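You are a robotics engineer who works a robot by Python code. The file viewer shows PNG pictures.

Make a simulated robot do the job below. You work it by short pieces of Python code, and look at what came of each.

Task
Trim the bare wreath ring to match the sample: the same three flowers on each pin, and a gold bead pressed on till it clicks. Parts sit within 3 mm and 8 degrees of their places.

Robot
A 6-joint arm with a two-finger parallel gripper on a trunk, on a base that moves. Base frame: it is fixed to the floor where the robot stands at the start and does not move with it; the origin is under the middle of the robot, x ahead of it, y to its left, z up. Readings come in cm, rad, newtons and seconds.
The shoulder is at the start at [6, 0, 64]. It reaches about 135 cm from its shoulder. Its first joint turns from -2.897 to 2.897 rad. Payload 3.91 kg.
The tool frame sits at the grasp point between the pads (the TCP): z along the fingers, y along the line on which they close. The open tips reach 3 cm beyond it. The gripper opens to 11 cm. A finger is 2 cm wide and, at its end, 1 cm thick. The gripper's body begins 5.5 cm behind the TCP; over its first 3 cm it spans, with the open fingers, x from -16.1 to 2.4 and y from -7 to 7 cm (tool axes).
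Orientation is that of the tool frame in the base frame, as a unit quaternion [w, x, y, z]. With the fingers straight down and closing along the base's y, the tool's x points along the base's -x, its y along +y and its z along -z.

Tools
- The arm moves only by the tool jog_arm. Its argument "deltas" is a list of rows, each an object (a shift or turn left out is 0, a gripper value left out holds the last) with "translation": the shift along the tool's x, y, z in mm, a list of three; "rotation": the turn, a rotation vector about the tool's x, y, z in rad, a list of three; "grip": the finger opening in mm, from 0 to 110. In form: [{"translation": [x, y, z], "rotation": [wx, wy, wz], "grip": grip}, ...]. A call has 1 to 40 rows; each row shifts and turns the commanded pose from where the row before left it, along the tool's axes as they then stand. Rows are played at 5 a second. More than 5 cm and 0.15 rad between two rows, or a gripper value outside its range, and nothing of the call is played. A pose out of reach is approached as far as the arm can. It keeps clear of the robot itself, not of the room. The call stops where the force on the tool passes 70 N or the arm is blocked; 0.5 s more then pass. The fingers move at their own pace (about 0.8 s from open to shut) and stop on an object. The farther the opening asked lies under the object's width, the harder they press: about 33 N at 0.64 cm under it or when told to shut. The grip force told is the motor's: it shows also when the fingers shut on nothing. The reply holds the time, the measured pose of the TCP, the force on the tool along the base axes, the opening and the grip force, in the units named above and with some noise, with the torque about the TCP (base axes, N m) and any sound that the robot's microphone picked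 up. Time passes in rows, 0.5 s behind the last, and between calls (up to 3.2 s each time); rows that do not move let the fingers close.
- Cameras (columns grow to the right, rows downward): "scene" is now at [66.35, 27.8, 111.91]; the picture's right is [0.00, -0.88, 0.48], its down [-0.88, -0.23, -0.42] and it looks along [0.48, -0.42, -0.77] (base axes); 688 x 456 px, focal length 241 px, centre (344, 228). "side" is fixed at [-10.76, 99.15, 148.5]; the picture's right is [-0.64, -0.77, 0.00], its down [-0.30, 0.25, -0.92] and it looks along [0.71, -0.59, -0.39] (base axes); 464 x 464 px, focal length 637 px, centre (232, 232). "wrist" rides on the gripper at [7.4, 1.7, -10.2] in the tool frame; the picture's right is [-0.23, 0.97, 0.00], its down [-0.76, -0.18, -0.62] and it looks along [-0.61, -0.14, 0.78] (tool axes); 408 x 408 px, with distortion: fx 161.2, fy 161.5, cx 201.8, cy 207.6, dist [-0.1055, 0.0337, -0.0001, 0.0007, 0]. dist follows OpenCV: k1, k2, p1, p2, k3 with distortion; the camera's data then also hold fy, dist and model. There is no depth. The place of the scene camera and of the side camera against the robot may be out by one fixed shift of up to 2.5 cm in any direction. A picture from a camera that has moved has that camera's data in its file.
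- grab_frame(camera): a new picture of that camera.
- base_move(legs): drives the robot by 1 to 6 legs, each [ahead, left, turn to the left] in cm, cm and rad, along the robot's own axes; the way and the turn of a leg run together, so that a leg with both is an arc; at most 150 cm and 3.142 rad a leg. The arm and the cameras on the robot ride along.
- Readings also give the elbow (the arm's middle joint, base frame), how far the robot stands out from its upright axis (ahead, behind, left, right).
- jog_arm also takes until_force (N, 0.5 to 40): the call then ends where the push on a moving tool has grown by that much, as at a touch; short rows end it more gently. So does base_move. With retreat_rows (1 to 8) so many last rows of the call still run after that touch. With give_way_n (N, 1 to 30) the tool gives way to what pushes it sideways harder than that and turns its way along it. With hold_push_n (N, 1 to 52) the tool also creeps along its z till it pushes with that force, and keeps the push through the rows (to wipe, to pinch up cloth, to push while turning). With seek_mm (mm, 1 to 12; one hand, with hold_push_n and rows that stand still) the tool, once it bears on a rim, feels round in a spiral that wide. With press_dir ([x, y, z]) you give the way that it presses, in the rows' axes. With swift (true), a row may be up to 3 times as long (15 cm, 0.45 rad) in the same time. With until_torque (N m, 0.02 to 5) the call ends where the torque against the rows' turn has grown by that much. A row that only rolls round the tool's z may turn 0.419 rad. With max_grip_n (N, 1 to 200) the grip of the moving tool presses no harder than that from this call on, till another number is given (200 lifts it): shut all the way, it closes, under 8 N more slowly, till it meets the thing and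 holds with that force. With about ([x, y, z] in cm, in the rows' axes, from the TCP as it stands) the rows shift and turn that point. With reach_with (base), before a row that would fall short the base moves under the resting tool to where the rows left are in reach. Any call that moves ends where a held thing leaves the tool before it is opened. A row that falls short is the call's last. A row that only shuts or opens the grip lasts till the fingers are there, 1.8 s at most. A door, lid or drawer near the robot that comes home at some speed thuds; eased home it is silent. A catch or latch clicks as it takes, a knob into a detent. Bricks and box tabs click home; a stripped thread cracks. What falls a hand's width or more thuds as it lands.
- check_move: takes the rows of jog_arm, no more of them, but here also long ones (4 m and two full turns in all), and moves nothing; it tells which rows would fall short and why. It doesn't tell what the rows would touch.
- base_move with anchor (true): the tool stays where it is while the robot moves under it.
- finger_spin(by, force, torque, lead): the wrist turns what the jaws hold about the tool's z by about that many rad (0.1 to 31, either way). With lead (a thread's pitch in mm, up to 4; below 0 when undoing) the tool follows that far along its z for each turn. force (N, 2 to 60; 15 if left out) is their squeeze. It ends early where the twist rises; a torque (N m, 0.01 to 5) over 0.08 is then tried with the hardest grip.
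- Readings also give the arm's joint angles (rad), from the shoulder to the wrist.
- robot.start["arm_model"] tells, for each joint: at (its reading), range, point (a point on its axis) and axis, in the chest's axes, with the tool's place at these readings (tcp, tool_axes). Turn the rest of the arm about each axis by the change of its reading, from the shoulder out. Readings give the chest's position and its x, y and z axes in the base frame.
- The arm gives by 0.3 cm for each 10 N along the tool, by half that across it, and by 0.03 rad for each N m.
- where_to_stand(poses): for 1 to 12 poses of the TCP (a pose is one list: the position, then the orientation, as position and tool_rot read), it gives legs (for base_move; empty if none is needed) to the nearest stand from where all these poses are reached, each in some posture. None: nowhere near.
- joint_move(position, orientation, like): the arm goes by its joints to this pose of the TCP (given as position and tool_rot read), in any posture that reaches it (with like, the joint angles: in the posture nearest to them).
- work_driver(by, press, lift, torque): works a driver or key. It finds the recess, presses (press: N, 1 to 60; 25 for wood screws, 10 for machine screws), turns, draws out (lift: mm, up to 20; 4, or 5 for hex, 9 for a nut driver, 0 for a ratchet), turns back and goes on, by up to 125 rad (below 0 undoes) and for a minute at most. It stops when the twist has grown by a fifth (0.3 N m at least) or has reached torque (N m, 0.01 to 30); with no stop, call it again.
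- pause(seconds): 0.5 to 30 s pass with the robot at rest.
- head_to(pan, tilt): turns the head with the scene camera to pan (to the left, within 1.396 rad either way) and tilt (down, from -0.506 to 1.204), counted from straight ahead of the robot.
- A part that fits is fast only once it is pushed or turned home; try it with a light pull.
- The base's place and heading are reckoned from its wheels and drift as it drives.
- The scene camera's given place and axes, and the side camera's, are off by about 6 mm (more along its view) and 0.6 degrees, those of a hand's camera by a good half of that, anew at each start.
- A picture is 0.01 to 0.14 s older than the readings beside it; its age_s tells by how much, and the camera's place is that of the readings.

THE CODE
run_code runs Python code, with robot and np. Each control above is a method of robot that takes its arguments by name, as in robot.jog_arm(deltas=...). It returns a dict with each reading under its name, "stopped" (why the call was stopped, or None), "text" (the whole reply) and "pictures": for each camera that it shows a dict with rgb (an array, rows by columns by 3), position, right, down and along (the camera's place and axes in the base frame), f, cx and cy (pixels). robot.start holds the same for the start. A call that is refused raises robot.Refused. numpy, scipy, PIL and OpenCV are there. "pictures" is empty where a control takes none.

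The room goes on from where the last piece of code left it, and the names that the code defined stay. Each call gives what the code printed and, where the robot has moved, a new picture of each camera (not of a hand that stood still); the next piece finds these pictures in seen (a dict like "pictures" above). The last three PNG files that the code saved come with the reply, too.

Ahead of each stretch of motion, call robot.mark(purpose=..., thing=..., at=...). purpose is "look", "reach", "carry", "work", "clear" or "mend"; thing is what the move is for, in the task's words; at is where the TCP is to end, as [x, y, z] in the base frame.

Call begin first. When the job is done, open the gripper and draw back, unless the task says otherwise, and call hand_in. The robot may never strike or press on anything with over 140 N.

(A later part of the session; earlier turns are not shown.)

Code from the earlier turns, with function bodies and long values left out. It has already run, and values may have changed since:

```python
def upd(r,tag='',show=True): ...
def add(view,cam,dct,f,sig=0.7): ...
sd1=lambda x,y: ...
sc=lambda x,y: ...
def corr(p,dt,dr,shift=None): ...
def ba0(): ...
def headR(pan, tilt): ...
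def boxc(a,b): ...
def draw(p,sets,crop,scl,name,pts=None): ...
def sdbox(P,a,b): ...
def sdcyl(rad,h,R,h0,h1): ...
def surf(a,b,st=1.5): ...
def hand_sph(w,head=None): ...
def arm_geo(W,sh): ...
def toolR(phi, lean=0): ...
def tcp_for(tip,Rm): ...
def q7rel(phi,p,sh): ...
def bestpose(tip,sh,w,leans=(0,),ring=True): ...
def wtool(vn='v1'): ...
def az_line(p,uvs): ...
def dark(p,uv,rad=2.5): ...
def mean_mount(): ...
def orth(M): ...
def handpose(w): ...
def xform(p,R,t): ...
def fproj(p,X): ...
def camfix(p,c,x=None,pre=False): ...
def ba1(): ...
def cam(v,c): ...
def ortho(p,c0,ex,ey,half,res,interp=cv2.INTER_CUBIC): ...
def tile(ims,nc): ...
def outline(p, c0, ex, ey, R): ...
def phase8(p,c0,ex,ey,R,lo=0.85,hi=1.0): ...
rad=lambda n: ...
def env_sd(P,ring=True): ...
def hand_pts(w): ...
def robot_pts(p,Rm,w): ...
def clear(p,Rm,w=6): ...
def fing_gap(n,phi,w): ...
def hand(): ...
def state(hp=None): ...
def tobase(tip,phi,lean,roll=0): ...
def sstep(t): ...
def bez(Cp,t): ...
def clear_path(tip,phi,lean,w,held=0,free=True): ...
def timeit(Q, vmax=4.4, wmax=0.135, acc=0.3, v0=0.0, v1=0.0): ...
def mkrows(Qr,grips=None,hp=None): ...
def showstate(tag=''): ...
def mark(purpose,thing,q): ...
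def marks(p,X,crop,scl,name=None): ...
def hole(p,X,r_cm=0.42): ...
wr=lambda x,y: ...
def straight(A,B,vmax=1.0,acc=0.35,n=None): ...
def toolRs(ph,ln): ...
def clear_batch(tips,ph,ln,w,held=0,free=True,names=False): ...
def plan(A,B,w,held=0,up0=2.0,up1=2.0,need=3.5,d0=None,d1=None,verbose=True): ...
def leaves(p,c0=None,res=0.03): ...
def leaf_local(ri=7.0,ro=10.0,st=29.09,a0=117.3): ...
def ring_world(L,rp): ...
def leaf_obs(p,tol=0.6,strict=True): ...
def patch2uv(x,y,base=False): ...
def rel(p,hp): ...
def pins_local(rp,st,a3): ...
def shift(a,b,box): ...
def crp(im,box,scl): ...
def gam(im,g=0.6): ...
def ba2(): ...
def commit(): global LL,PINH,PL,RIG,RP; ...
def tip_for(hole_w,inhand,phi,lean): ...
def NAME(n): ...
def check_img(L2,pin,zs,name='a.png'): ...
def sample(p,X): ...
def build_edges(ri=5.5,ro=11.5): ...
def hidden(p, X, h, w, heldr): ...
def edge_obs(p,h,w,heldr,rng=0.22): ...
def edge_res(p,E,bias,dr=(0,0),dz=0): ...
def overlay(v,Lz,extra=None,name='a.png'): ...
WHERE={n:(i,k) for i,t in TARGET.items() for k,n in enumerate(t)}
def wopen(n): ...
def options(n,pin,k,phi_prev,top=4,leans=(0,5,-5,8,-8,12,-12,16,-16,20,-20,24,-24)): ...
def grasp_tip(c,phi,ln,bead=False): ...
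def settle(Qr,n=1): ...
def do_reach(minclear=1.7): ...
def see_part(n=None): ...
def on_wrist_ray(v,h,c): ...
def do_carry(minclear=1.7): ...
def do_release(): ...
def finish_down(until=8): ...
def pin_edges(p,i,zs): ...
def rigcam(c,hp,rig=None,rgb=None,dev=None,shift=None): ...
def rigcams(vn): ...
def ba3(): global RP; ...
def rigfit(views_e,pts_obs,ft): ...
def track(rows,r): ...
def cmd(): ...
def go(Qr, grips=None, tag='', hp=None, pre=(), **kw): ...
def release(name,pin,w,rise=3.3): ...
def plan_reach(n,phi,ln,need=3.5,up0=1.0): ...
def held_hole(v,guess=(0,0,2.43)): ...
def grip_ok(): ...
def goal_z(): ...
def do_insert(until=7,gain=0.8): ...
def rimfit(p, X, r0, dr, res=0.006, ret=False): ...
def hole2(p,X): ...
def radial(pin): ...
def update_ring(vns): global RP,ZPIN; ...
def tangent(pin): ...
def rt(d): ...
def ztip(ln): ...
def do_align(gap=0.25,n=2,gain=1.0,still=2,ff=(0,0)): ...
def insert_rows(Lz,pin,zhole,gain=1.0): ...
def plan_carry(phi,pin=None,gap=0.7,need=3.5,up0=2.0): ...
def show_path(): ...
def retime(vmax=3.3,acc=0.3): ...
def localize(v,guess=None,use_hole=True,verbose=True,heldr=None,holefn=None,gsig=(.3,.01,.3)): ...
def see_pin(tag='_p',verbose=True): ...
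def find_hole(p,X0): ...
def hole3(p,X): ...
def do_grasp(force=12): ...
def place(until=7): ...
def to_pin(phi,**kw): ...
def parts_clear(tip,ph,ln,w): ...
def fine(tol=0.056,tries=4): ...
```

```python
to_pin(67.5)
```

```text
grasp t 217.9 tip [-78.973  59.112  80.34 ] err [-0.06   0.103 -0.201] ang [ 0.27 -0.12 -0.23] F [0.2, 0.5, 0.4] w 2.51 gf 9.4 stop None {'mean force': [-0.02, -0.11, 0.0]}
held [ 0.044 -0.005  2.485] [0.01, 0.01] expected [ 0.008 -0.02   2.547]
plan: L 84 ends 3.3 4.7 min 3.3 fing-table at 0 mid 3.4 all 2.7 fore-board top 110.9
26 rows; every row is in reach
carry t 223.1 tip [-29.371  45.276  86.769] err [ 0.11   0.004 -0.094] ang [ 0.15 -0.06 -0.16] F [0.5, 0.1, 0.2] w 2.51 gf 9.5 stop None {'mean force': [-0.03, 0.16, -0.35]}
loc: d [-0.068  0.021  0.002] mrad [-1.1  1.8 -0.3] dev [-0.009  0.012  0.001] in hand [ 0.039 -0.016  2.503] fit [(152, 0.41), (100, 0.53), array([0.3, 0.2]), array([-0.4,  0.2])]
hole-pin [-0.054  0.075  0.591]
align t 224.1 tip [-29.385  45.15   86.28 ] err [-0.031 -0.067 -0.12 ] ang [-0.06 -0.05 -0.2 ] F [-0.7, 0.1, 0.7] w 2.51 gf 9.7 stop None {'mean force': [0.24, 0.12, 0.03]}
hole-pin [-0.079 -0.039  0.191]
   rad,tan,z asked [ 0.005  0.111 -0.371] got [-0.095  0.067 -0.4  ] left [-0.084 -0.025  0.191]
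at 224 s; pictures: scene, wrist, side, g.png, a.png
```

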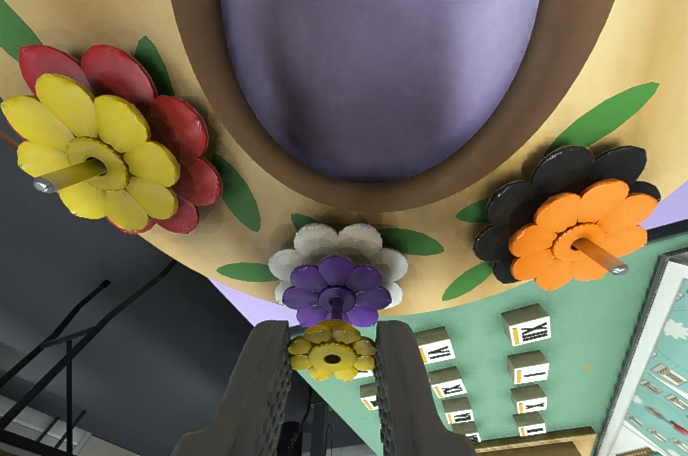

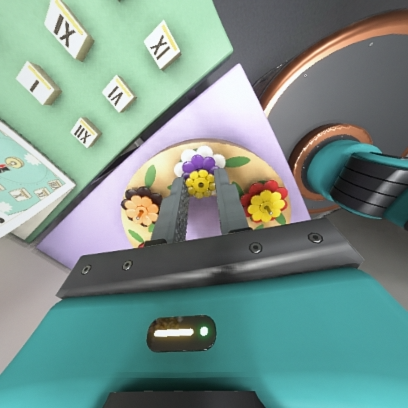

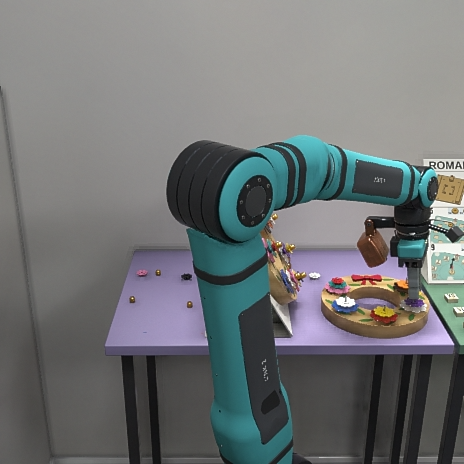

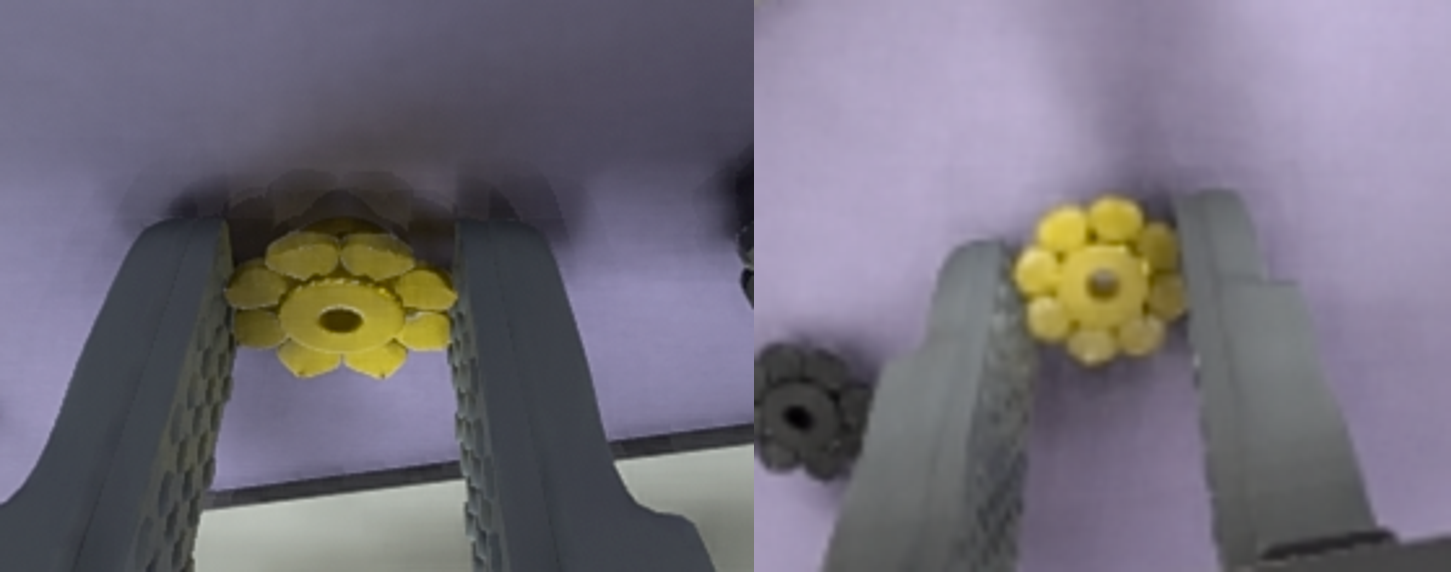

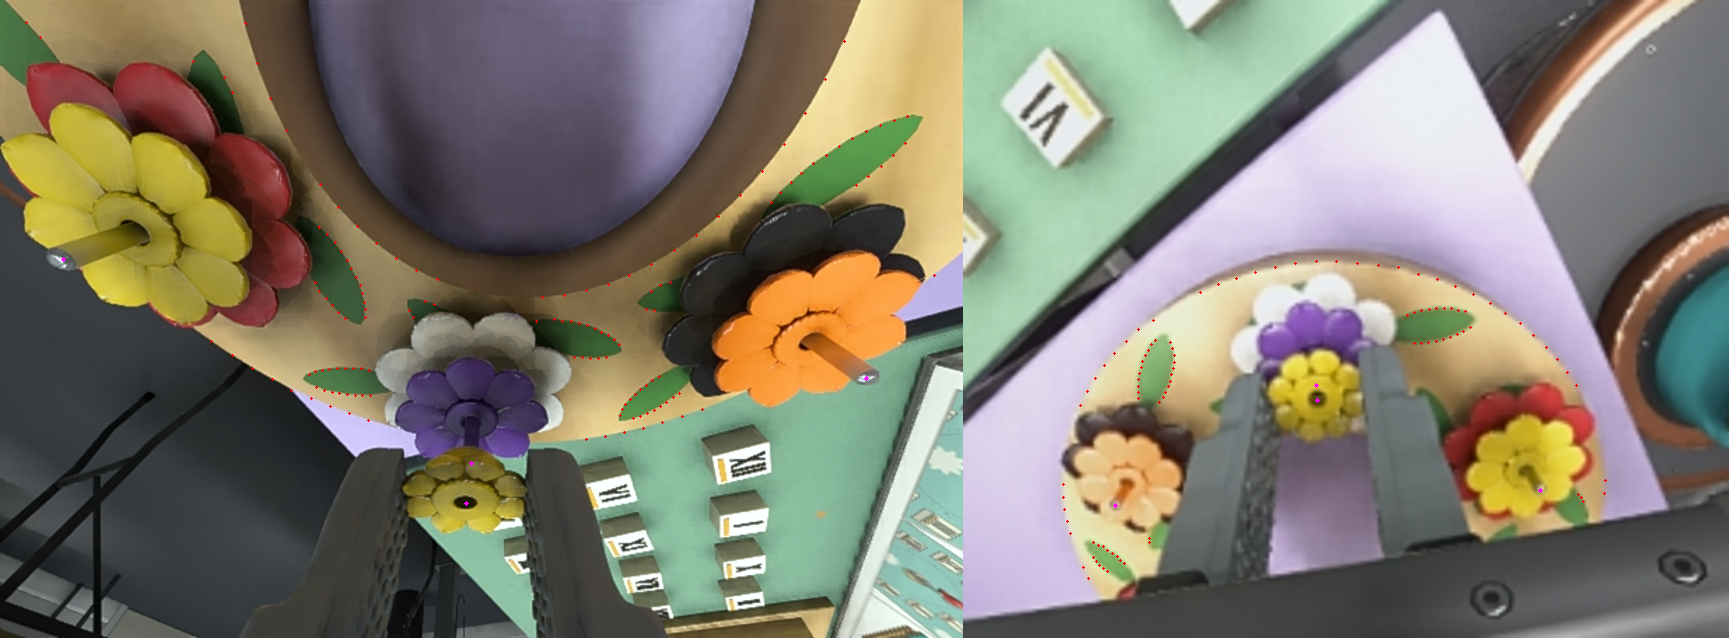

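```python
ok=place(6)
```

```text
align t 224.7 tip [-29.376  45.249  86.399] err [0.034 0.034 0.034] ang [-0.07  0.01 -0.13] F [0.2, -0.5, 1.4] w 2.51 gf 9.7 stop None {'mean force': [-0.08, -0.02, -0.03]}
hole-pin [-0.111  0.067  0.185]
   rad,tan,z asked [ 0.06   0.017 -0.   ] got [ 0.048 -0.1   -0.006] left [-0.036 -0.124  0.185]
align t 225.4 tip [-29.472  45.205  86.281] err [-0.054 -0.038 -0.082] ang [ 0.04 -0.05 -0.2 ] F [-0.7, 0.3, -1.0] w 2.51 gf 9.7 stop None {'mean force': [-0.25, 0.2, -0.01]}
hole-pin [-0.058  0.045  0.191]
   rad,tan,z asked [ 0.026  0.087 -0.   ] got [0.024 0.052 0.007] left [-0.012 -0.072  0.191]
align t 226.1 tip [-29.296  45.237  86.322] err [ 0.104  0.    -0.046] ang [-0.05  0.04 -0.21] F [-0.8, -0.2, 0.1] w 2.51 gf 9.7 stop None {'mean force': [-0.27, 0.19, 0.21]}
hole-pin [0.017 0.01  0.198]
   rad,tan,z asked [ 0.009  0.05  -0.   ] got [0.031 0.076 0.007] left [0.019 0.004 0.198]
insert t 227.9 tip [-29.354  45.24   85.012] err [0.013 0.007 0.08 ] ang [-0.05 -0.21 -0.33] F [0.9, 3.2, 0.8] w 2.51 gf 10.3 stop None 
loc: d [-0.002 -0.032 -0.062] mrad [-3.8  0.5 -0.4] dev [-0.003  0.017 -0.002] in hand [ 0.043 -0.02   2.51 ] fit [(130, 0.4), (91, 0.6)]
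hole-goal [ 0.04  -0.004  0.019]
True
release t 229.4 tip [-29.187  45.44   86.759] err [0.137 0.22  0.16 ] ang [ 0.07 -0.09 -0.25] F [-0.6, 0.1, -0.8] w 3.97 gf 0.0 stop None 
loc: d [-0.147 -0.089  0.003] mrad [-1.1  1.2  0.5] dev [-0.009  0.011 -0.001] in hand [ 0.   -0.02  2.5 ] fit [(147, 0.47), (94, 0.5)]
phase [[44.92, 0.11], [0.06, 0.14]]
at 229 s; pictures: scene, wrist, side, g.png, a.png
```

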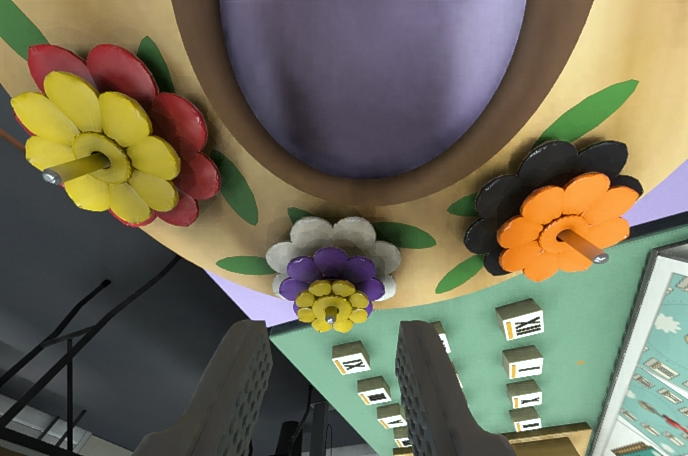

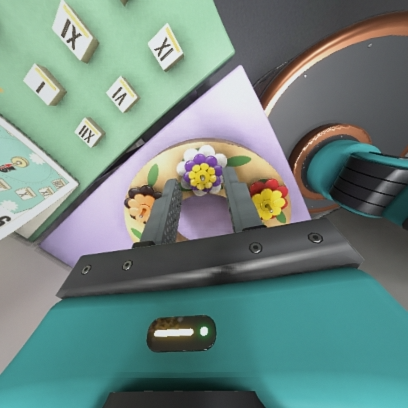

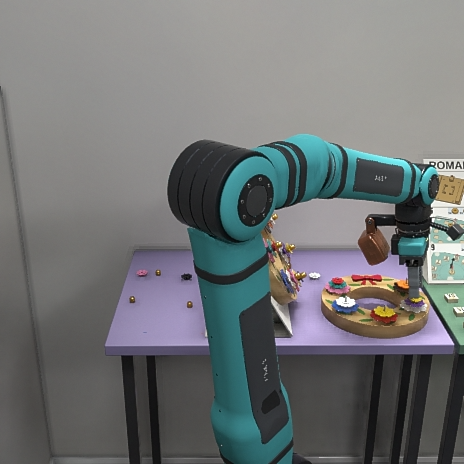

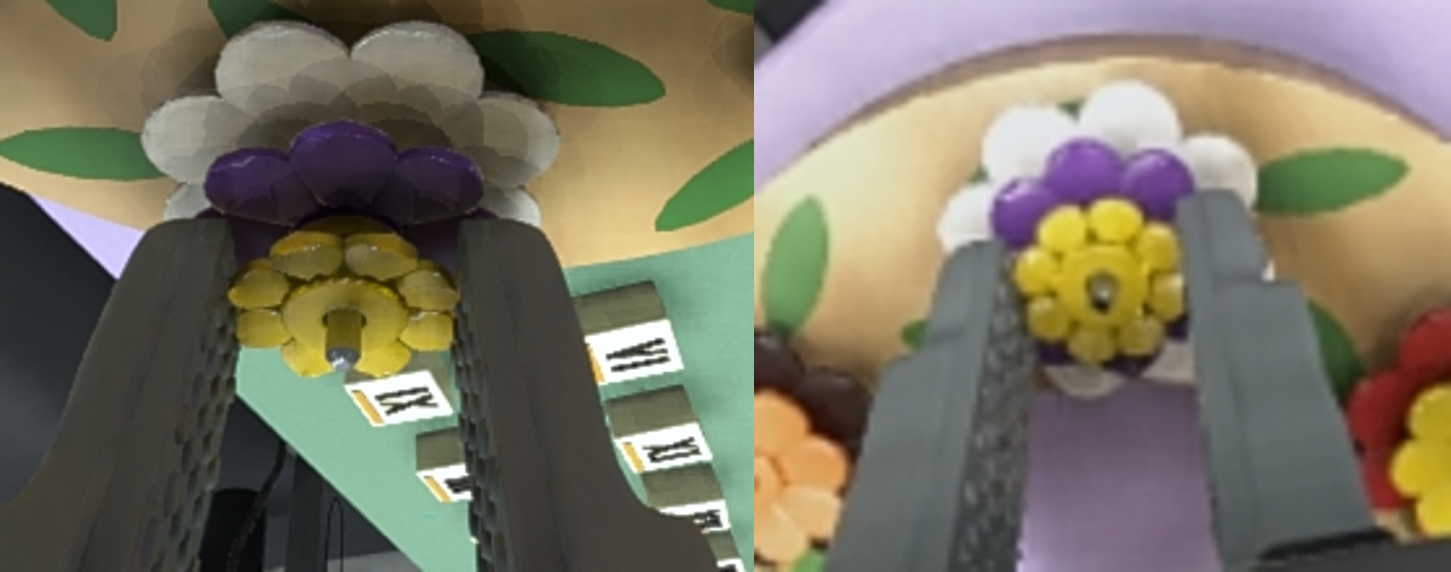

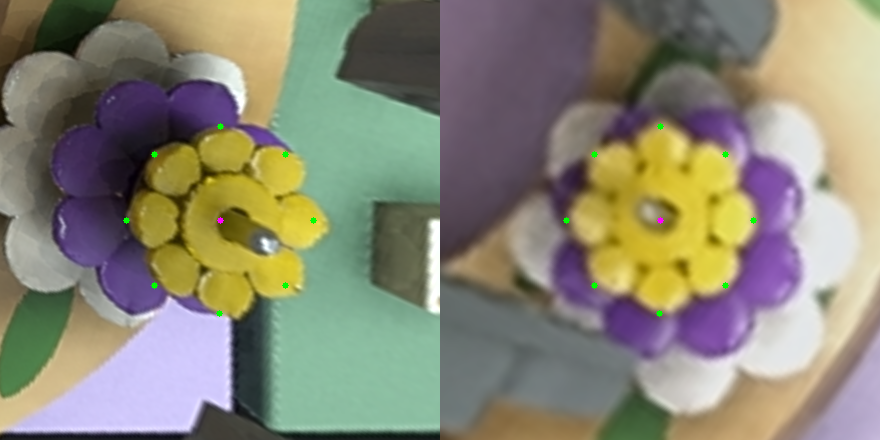

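```python
update_ring(['yellowS_a','yellowS_r']);plan_reach('blackS',47.8,10);do_reach();see_part()
```

```text
ring moved [0.083 0.036] -0.0003273454576748783
plan: L 84 ends 2.3 4.3 min 2.3 fing-ring at 0 mid 3.4 all 3.4 fing-board top 110.6
26 rows; every row is in reach
reach t 234.7 tip [-78.305  64.865  81.99 ] err [ 0.149  0.015 -0.064] ang [ 0.18 -0.07  0.01] F [0.1, -0.8, 0.1] w 3.97 gf 0.1 stop None {'mean force': [0.51, 0.0, -0.24]}
part blackS [-0.015  0.031 -0.014] [0.01, 0.01] phase [[25.12, 0.12], [24.38, 0.11]] map 25.3
at 235 s; pictures: scene, wrist, side, p.png
```

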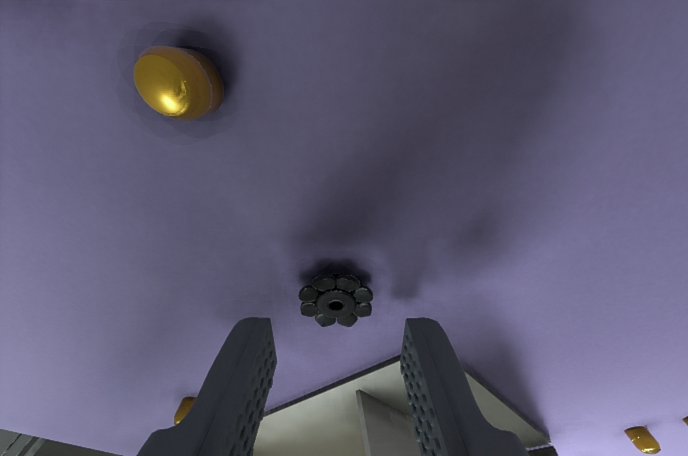

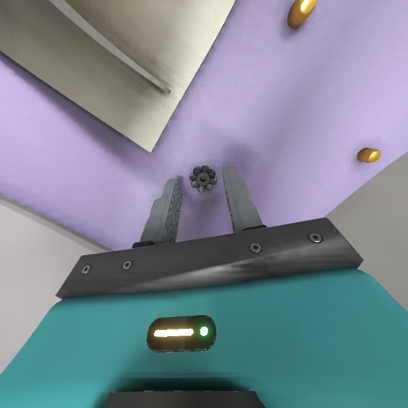

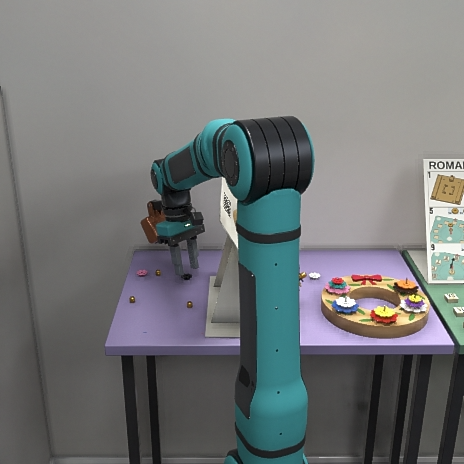

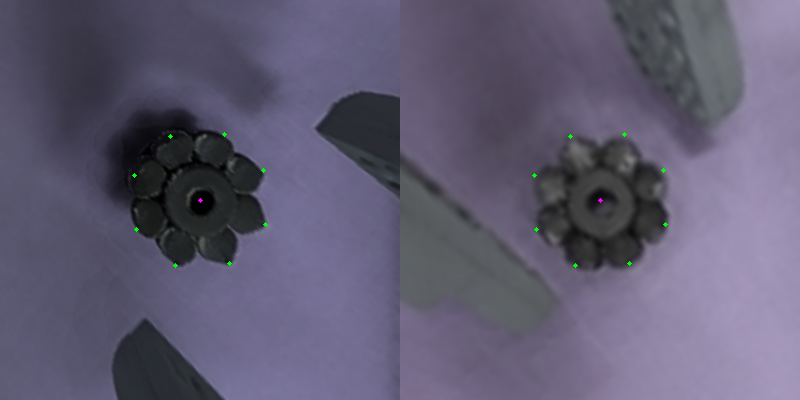

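```python
do_grasp();grip_ok();plan_carry(22.5);do_carry();see_pin()
```

```text
grasp t 237.1 tip [-78.674  64.884  80.323] err [-0.204  0.002  0.019] ang [-0.31  0.23 -0.26] F [-0.5, 0.5, -0.2] w 2.56 gf 10.7 stop None {'mean force': [0.02, 0.15, 0.17]}
held [ 0.204 -0.022  2.436] [0.01, 0.01] expected [ 0.01  -0.02   2.558]
plan: L 79 ends 3.3 4.6 min 3.3 fing-table at 0 mid 3.4 all 2.9 fore-board top 110.2
25 rows; every row is in reach
carry t 242.8 tip [-36.452  41.506  86.693] err [ 0.238  0.106 -0.095] ang [-0.14 -0.   -0.05] F [0.1, -0.4, -0.1] w 2.56 gf 9.7 stop None {'mean force': [-0.14, 0.22, -0.19]}
loc: d [-0.118 -0.063  0.066] mrad [-1.3  1.7 -0.2] dev [-0.     0.016 -0.001] in hand [ 0.202 -0.017  2.441] fit [(142, 0.44), (121, 0.5), array([0.5, 0.1]), array([0., 0.])]
hole-pin [0.013 0.077 0.667]
at 243 s; pictures: scene, wrist, side, g.png, a.png
```

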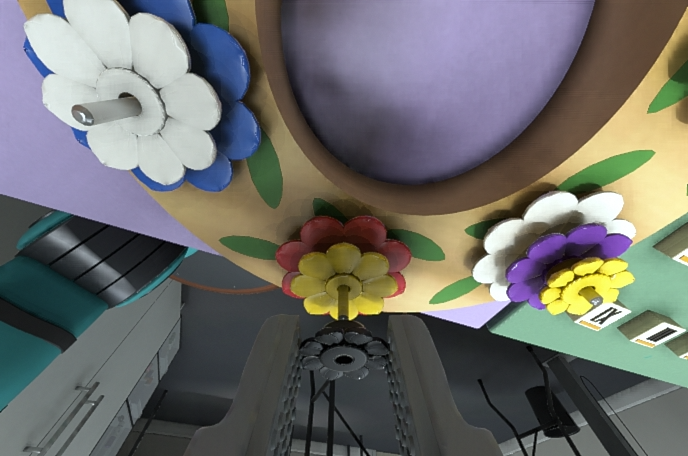

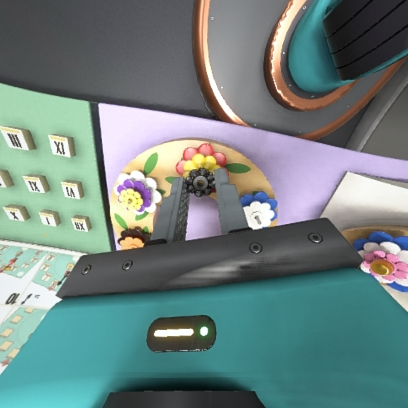

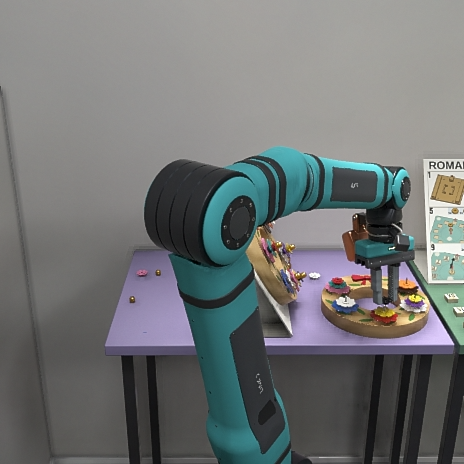

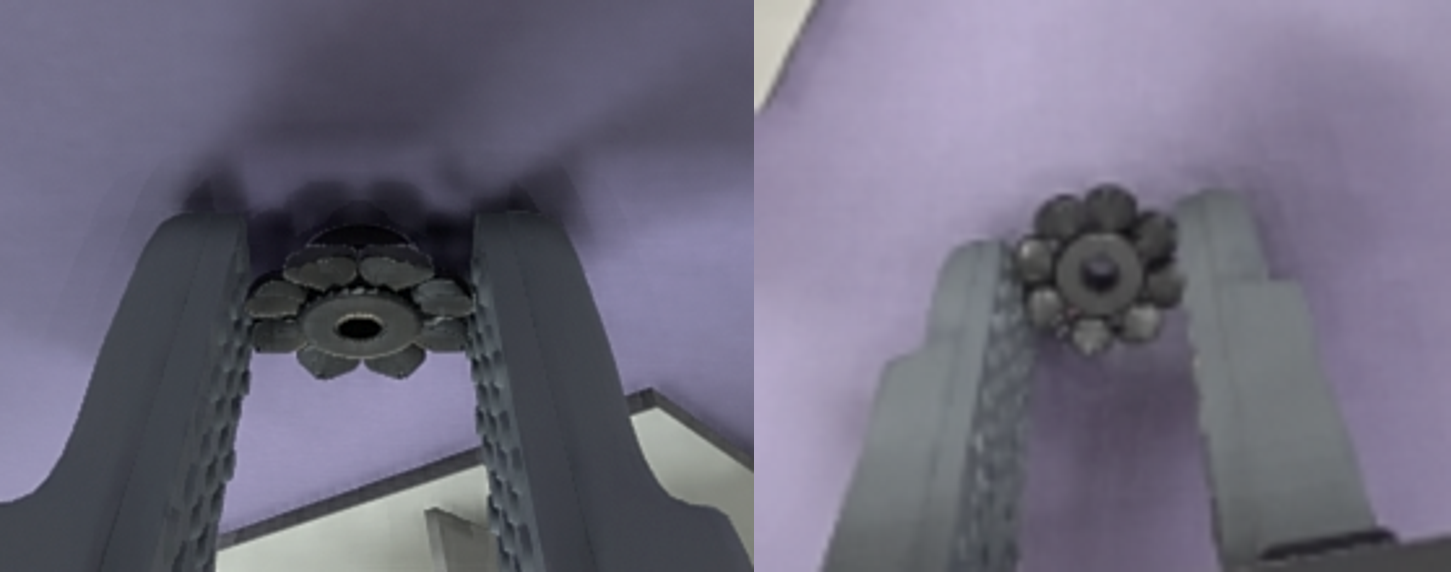

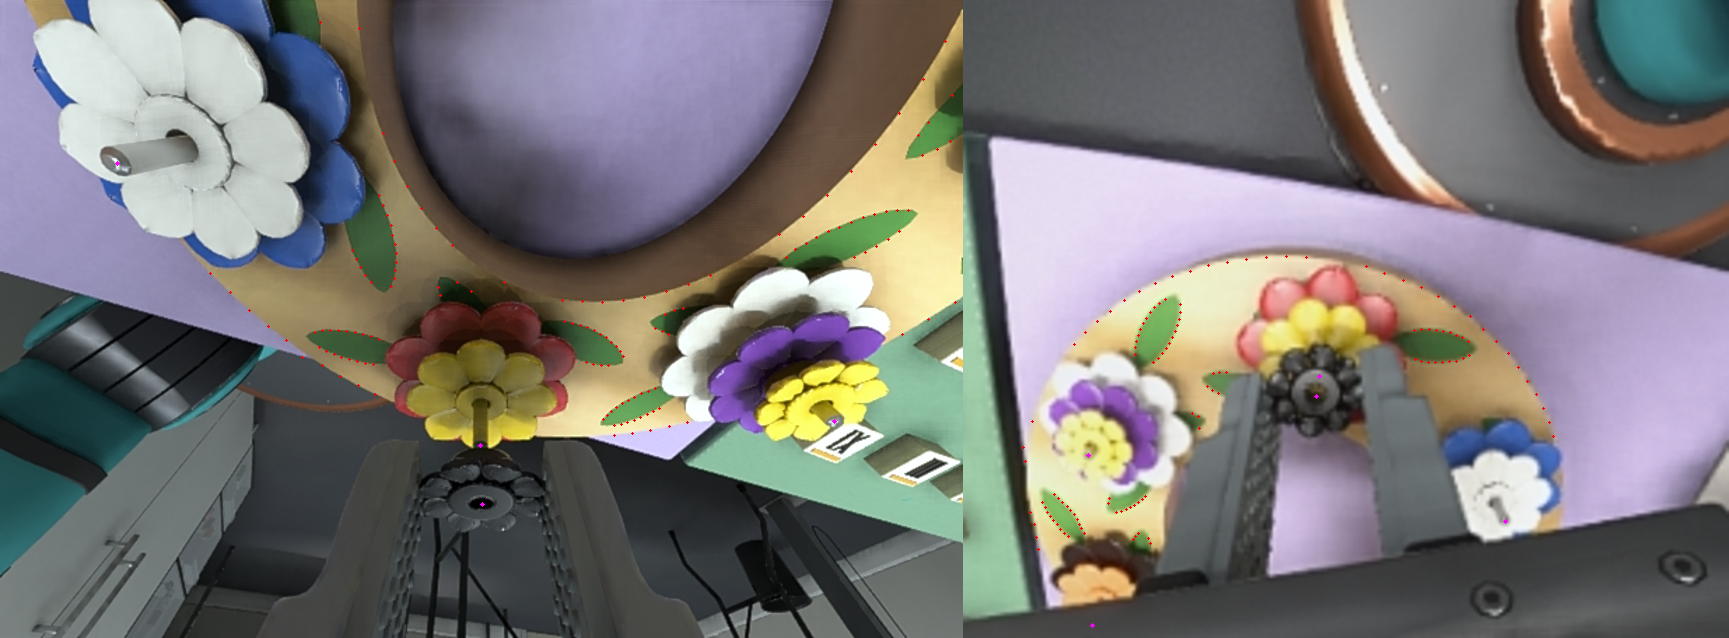

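```python
do_align(gap=0.22,ff=(0.015,0.02));ok=place(6)
```

```text
align t 243.6 tip [-36.704  41.296  86.314] err [-0.151 -0.066  0.002] ang [ 0.15 -0.08 -0.04] F [-0.4, -0.6, -0.3] w 2.56 gf 9.8 stop None {'mean force': [0.01, -0.4, -0.05]}
hole-pin [0.041 0.055 0.165]
   rad,tan,z asked [-0.049  0.064 -0.447] got [ 0.004  0.035 -0.502] left [ 0.068 -0.009  0.165]
align t 244.3 tip [-36.584  41.279  86.368] err [-0.018 -0.103  0.11 ] ang [ 0.07 -0.12  0.02] F [-1.4, 1.0, -0.2] w 2.56 gf 10.2 stop None {'mean force': [0.04, -0.58, -0.03]}
hole-pin [-0.015 -0.097  0.21 ]
   rad,tan,z asked [-0.048  0.006  0.003] got [-0.148  0.066  0.045] left [-0.08   0.057  0.21 ]
align t 245.1 tip [-36.682  41.439  86.266] err [-0.099  0.104 -0.037] ang [ 0.06 -0.09 -0.01] F [-0.1, 0.9, -0.2] w 2.56 gf 9.3 stop None {'mean force': [0.38, 0.05, 0.37]}
hole-pin [-0.071  0.03   0.145]
   rad,tan,z asked [ 0.055 -0.04   0.   ] got [ 0.052 -0.128 -0.065] left [-0.028 -0.072  0.145]
align t 245.7 tip [-36.63   41.469  86.153] err [-0.031  0.097 -0.107] ang [-0.03 -0.16  0.04] F [-1.2, 0.1, -0.3] w 2.56 gf 9.9 stop None {'mean force': [0.44, -0.31, 0.15]}
hole-pin [0.019 0.09  0.183]
   rad,tan,z asked [0.019 0.05  0.017] got [0.106 0.023 0.038] left [ 0.078 -0.049  0.183]
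align t 246.4 tip [-36.628  41.27   86.173] err [-0.056 -0.122 -0.102] ang [ 0.07 -0.03  0.04] F [-0.3, -0.2, 0.1] w 2.56 gf 9.8 stop None {'mean force': [0.05, 0.18, 0.1]}
hole-pin [-0.034 -0.045  0.135]
   rad,tan,z asked [-0.054  0.034  0.   ] got [-0.134  0.055 -0.048] left [-0.056  0.007  0.135]
insert t 248.3 tip [-36.571  41.443  84.879] err [ 0.016  0.088 -0.028] ang [ 0.01 -0.02 -0.09] F [-0.1, 0.1, 2.5] w 2.56 gf 9.9 stop None 
loc: d [-0.018 -0.009  0.026] mrad [-1.3  1.5  0. ] dev [0.004 0.015 0.007] in hand [ 0.201 -0.02   2.441] fit [(122, 0.54), (112, 0.49)]
hole-goal [-0.003  0.069 -0.002]
True
release t 249.6 tip [-36.667  41.24   86.544] err [-0.082 -0.154 -0.002] ang [-0.18 -0.01 -0.06] F [0.5, 0.0, -0.8] w 3.96 gf 0.0 stop None 
loc: d [ 0.05   0.034 -0.019] mrad [-0.2  2.5  0.3] dev [ 0.001  0.011 -0.002] in hand [ 0.   -0.02  2.5 ] fit [(139, 0.46), (100, 0.55)]
phase [[43.77, 0.04], [1.25, 0.06]]
at 250 s; pictures: scene, wrist, side, g.png, a.png
```

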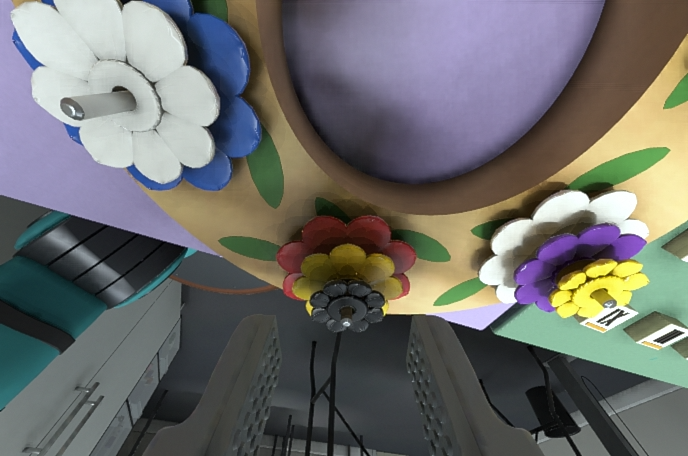

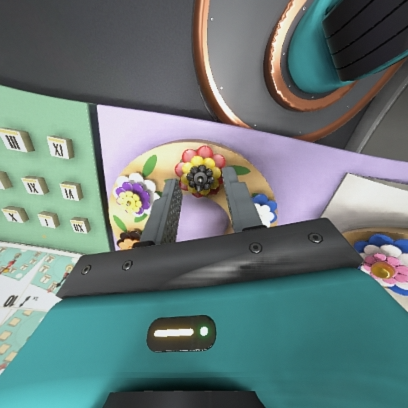

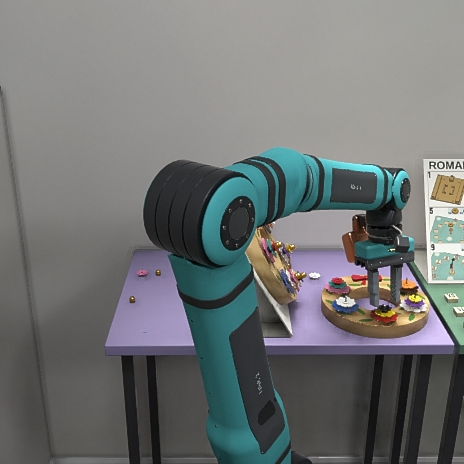

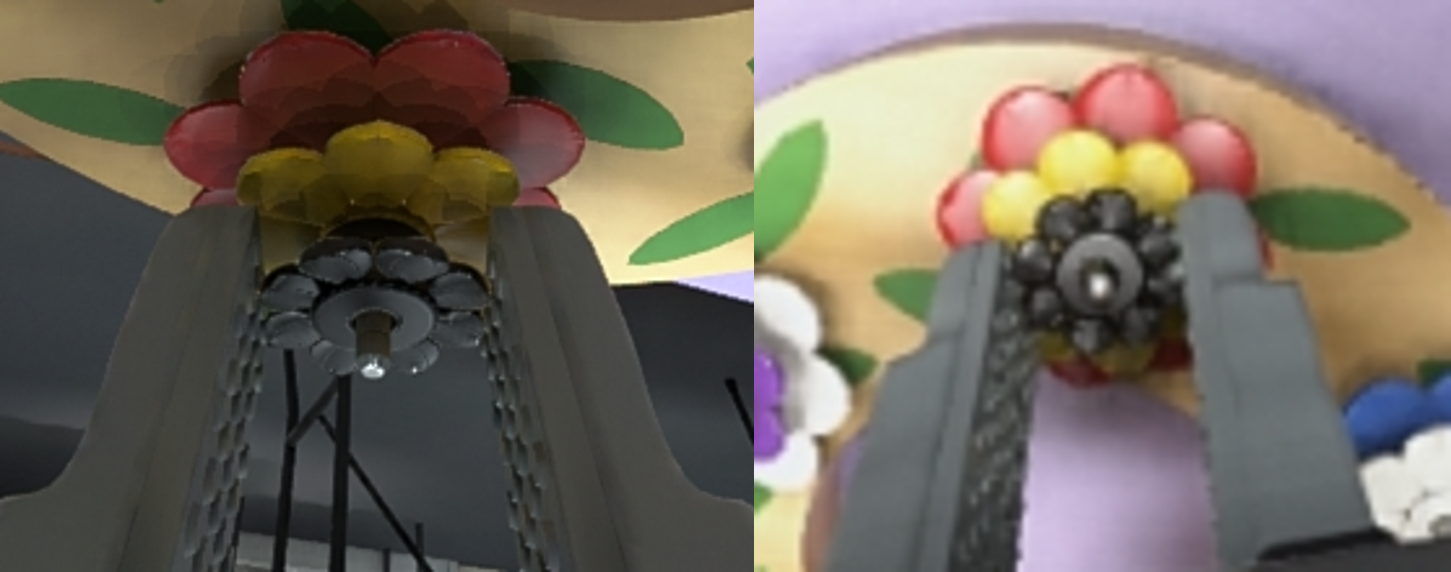

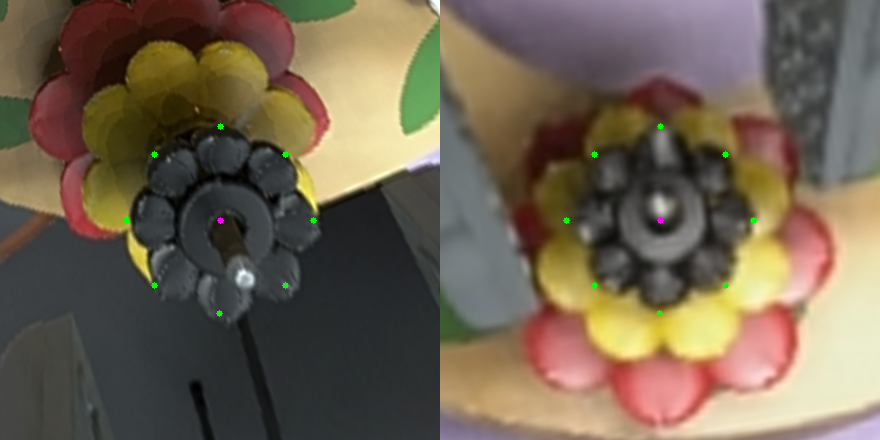

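```python
print(options('pinkS',*WHERE['pinkS'],state()[1],4));plan_reach('pinkS',-38.1,0);do_reach();see_part()
```

```text
[(0.82, 51.9, 0.0, 22.5, 5.0, 'head-wall', 2.9), (1.06, -38.1, 0.0, -22.5, 3.8, 'head-wall', 4.2), (1.26, -38.1, 0.0, -67.5, 3.8, 'head-wall', 3.3), (1.45, 51.9, 0.0, -22.5, 5.0, 'head-wall', 4.2)]
plan: L 82 ends 2.1 3.8 min 2.1 fing-ring at 0 mid 3.3 all 3.3 fing-board top 109.8
25 rows; every row is in reach
reach t 254.6 tip [-89.354  67.011  82.139] err [0.118 0.248 0.099] ang [-0.01 -0.12  0.12] F [-0.2, -0.5, 0.1] w 3.96 gf 0.1 stop None {'mean force': [0.67, -0.4, -0.62]}
part pinkS [ 0.1    0.107 -0.012] [0.01, 0.01] phase [[29.44, 0.18], [29.63, 0.19]] map 29.4
at 255 s; pictures: scene, wrist, side, p.png
```

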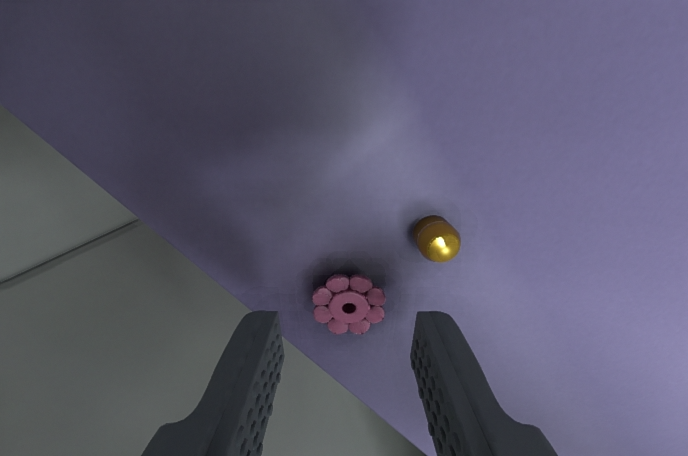

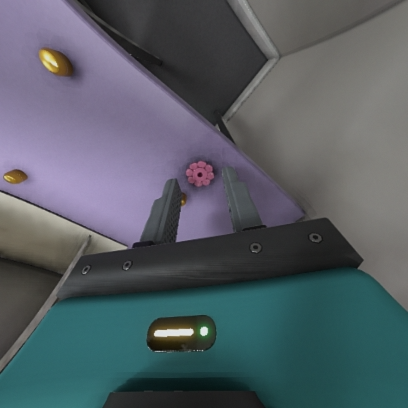

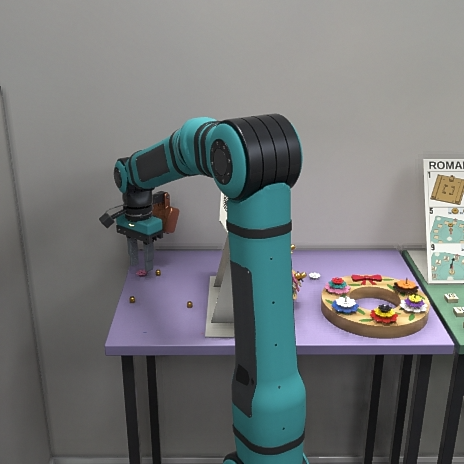

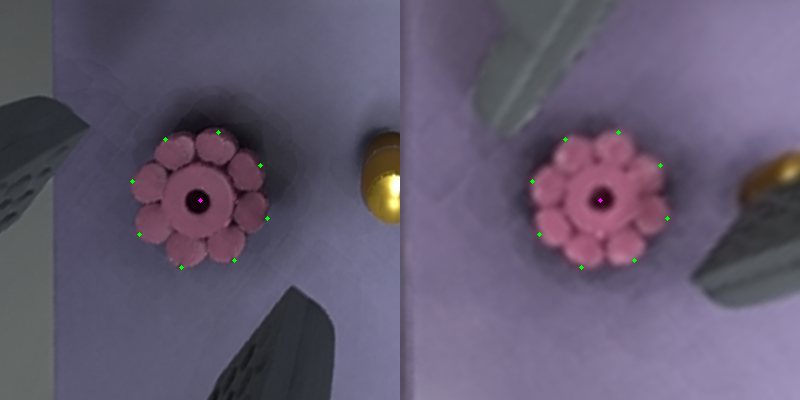

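```python
to_pin(-22.5)
```

```text
grasp t 257.0 tip [-89.318  66.795  80.293] err [ 0.054 -0.075 -0.113] ang [-0.15  0.03  0.05] F [0.1, -0.5, 0.3] w 2.53 gf 9.7 stop None {'mean force': [-0.1, -0.28, 0.13]}
held [-0.082 -0.049  2.482] [0.03, 0.03] expected [-0.   -0.02  2.55]
plan: L 75 ends 3.2 4.7 min 3.2 fing-table at 0 mid 3.4 all 3.4 fing-board top 109.5
24 rows; every row is in reach
carry t 261.9 tip [-44.063  45.082  86.887] err [-0.126 -0.116  0.027] ang [-0.25  0.19  0.04] F [0.3, 0.9, 0.8] w 2.53 gf 10.1 stop None {'mean force': [0.31, 0.07, -0.27]}
loc: d [ 0.051 -0.017 -0.015] mrad [0.8 0.  0.1] dev [ 0.005 -0.001  0.003] in hand [-0.096 -0.019  2.481] fit [(157, 0.36), (109, 0.7), array([0.6, 0.1]), array([ 3.3, -0.4])]
hole-pin [-0.21  -0.1    0.713]
align t 262.8 tip [-43.719  45.427  86.364] err [ 0.06   0.262 -0.015] ang [-0.01 -0.12 -0.05] F [0.2, 0.0, 0.4] w 2.53 gf 9.3 stop None {'mean force': [-0.51, -0.48, 0.24]}
hole-pin [0.079 0.161 0.249]
   rad,tan,z asked [ 0.208  0.148 -0.493] got [ 0.372  0.113 -0.465] left [ 0.179 -0.015  0.249]
at 263 s; pictures: scene, wrist, side, g.png, a.png
```

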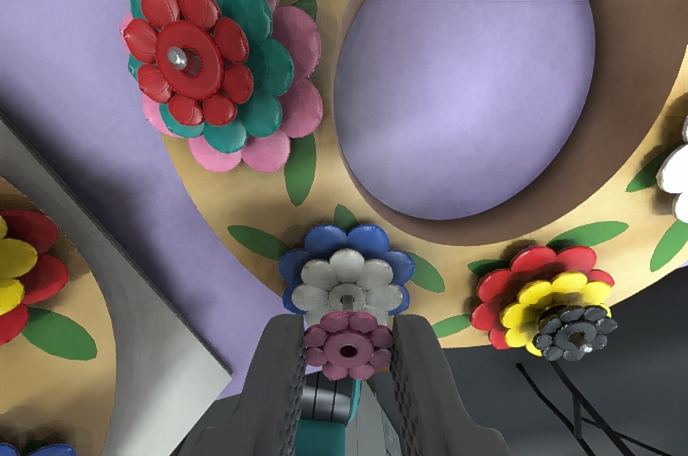

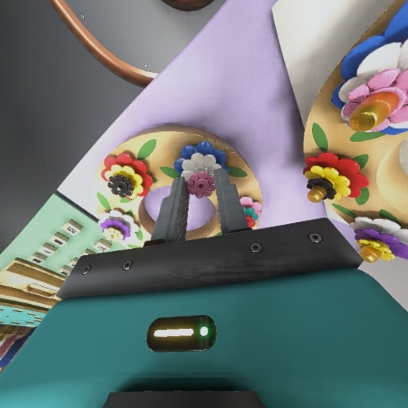

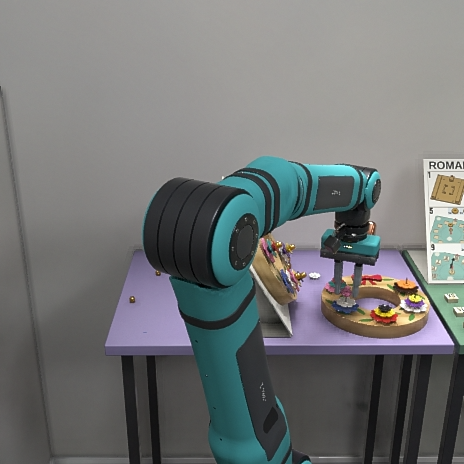

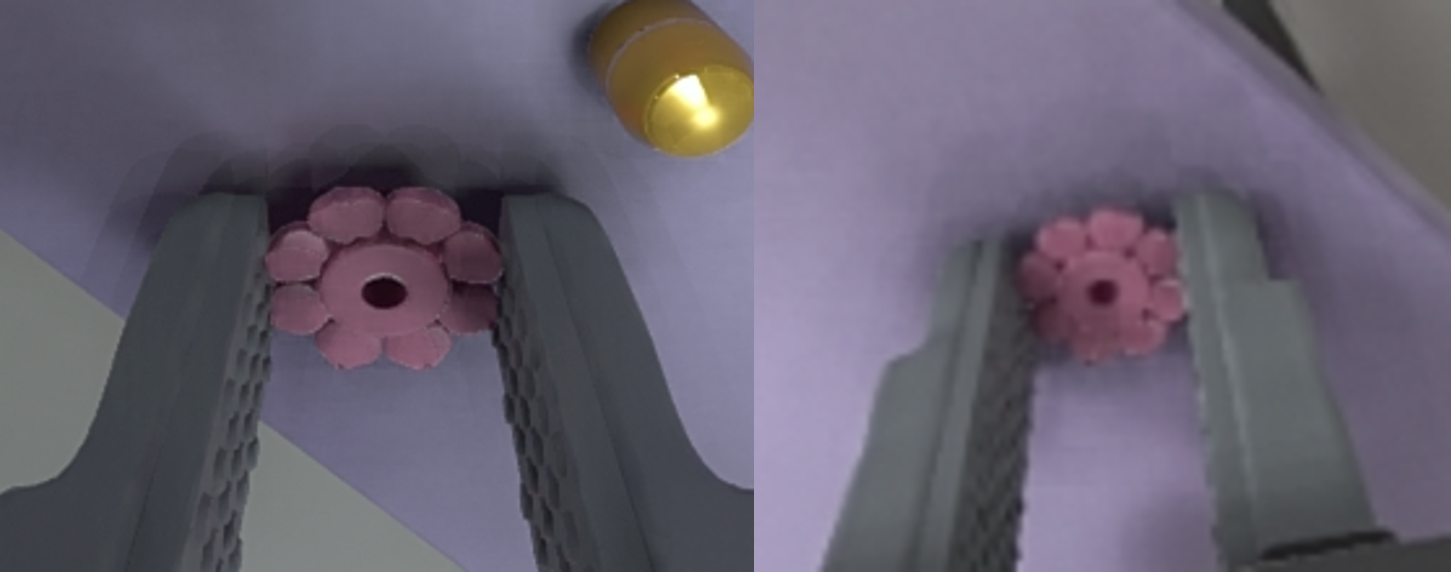

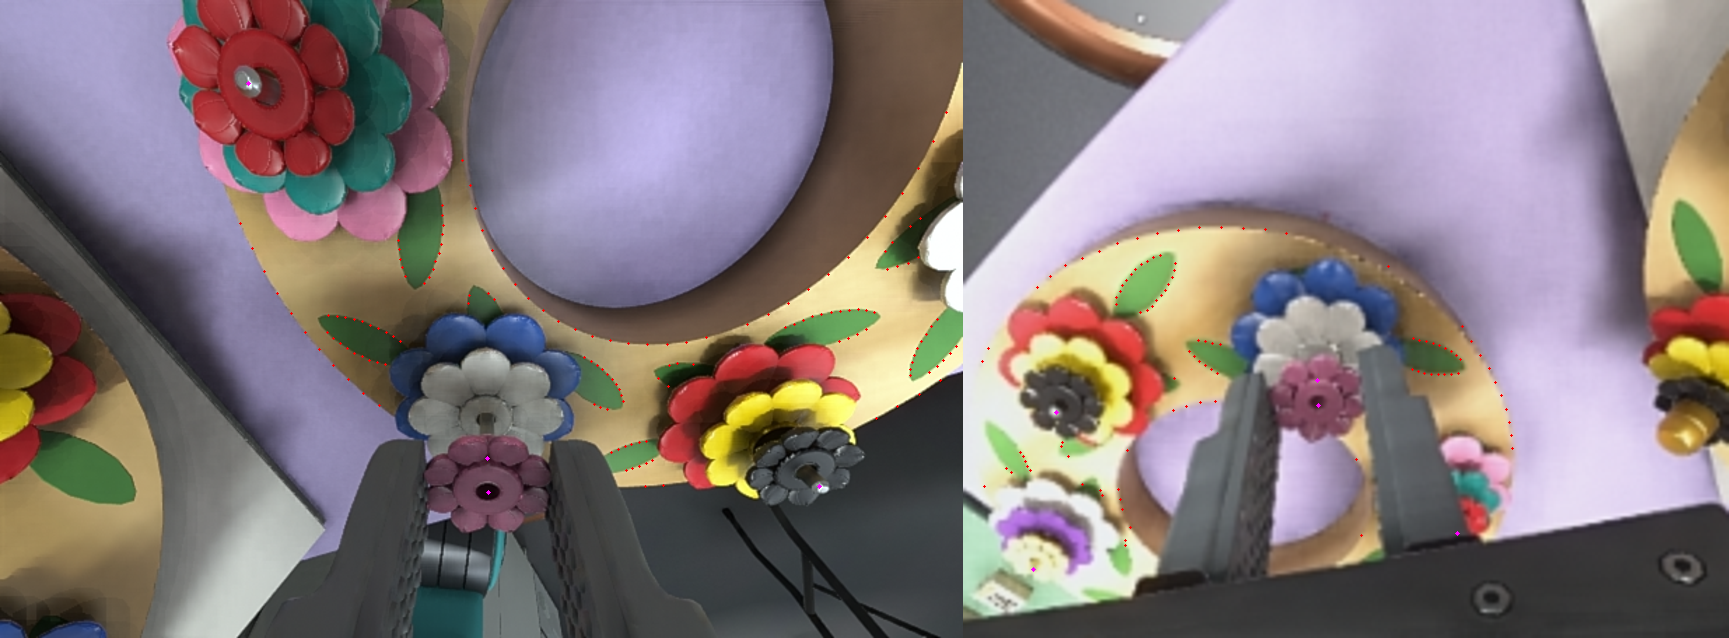

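```python
ok=place(6)
```

```text
align t 263.7 tip [-43.879  45.145  86.367] err [-0.081 -0.029 -0.017] ang [0.07 0.02 0.11] F [-0.1, 0.3, 1.0] w 2.53 gf 9.8 stop None {'mean force': [-0.38, 0.04, 0.07]}
hole-pin [-0.003 -0.022  0.163]
   rad,tan,z asked [-0.161  0.014 -0.026] got [-0.2    0.024 -0.085] left [-0.021  0.009  0.163]
insert t 265.0 tip [-43.985  45.122  86.142] err [-0.178 -0.03   1.235] ang [-0.04 -0.07  0.06] F [-1.2, -1.6, 0.7] w 2.53 gf 9.9 stop stopped in row 4: the force on the tool changed by as much as was asked; the commanded pose now lies on the row's line, as far along as the tool got 
loc: d [ 0.067 -0.005  0.163] mrad [-0.   0.7  0.9] dev [ 0.009  0.009 -0.004] in hand [-0.104 -0.02   2.482] fit [(151, 0.42), (102, 0.62)]
hole-goal [-0.11  -0.041  1.398]
False
at 265 s; pictures: scene, wrist, side, a.png, g.png
```

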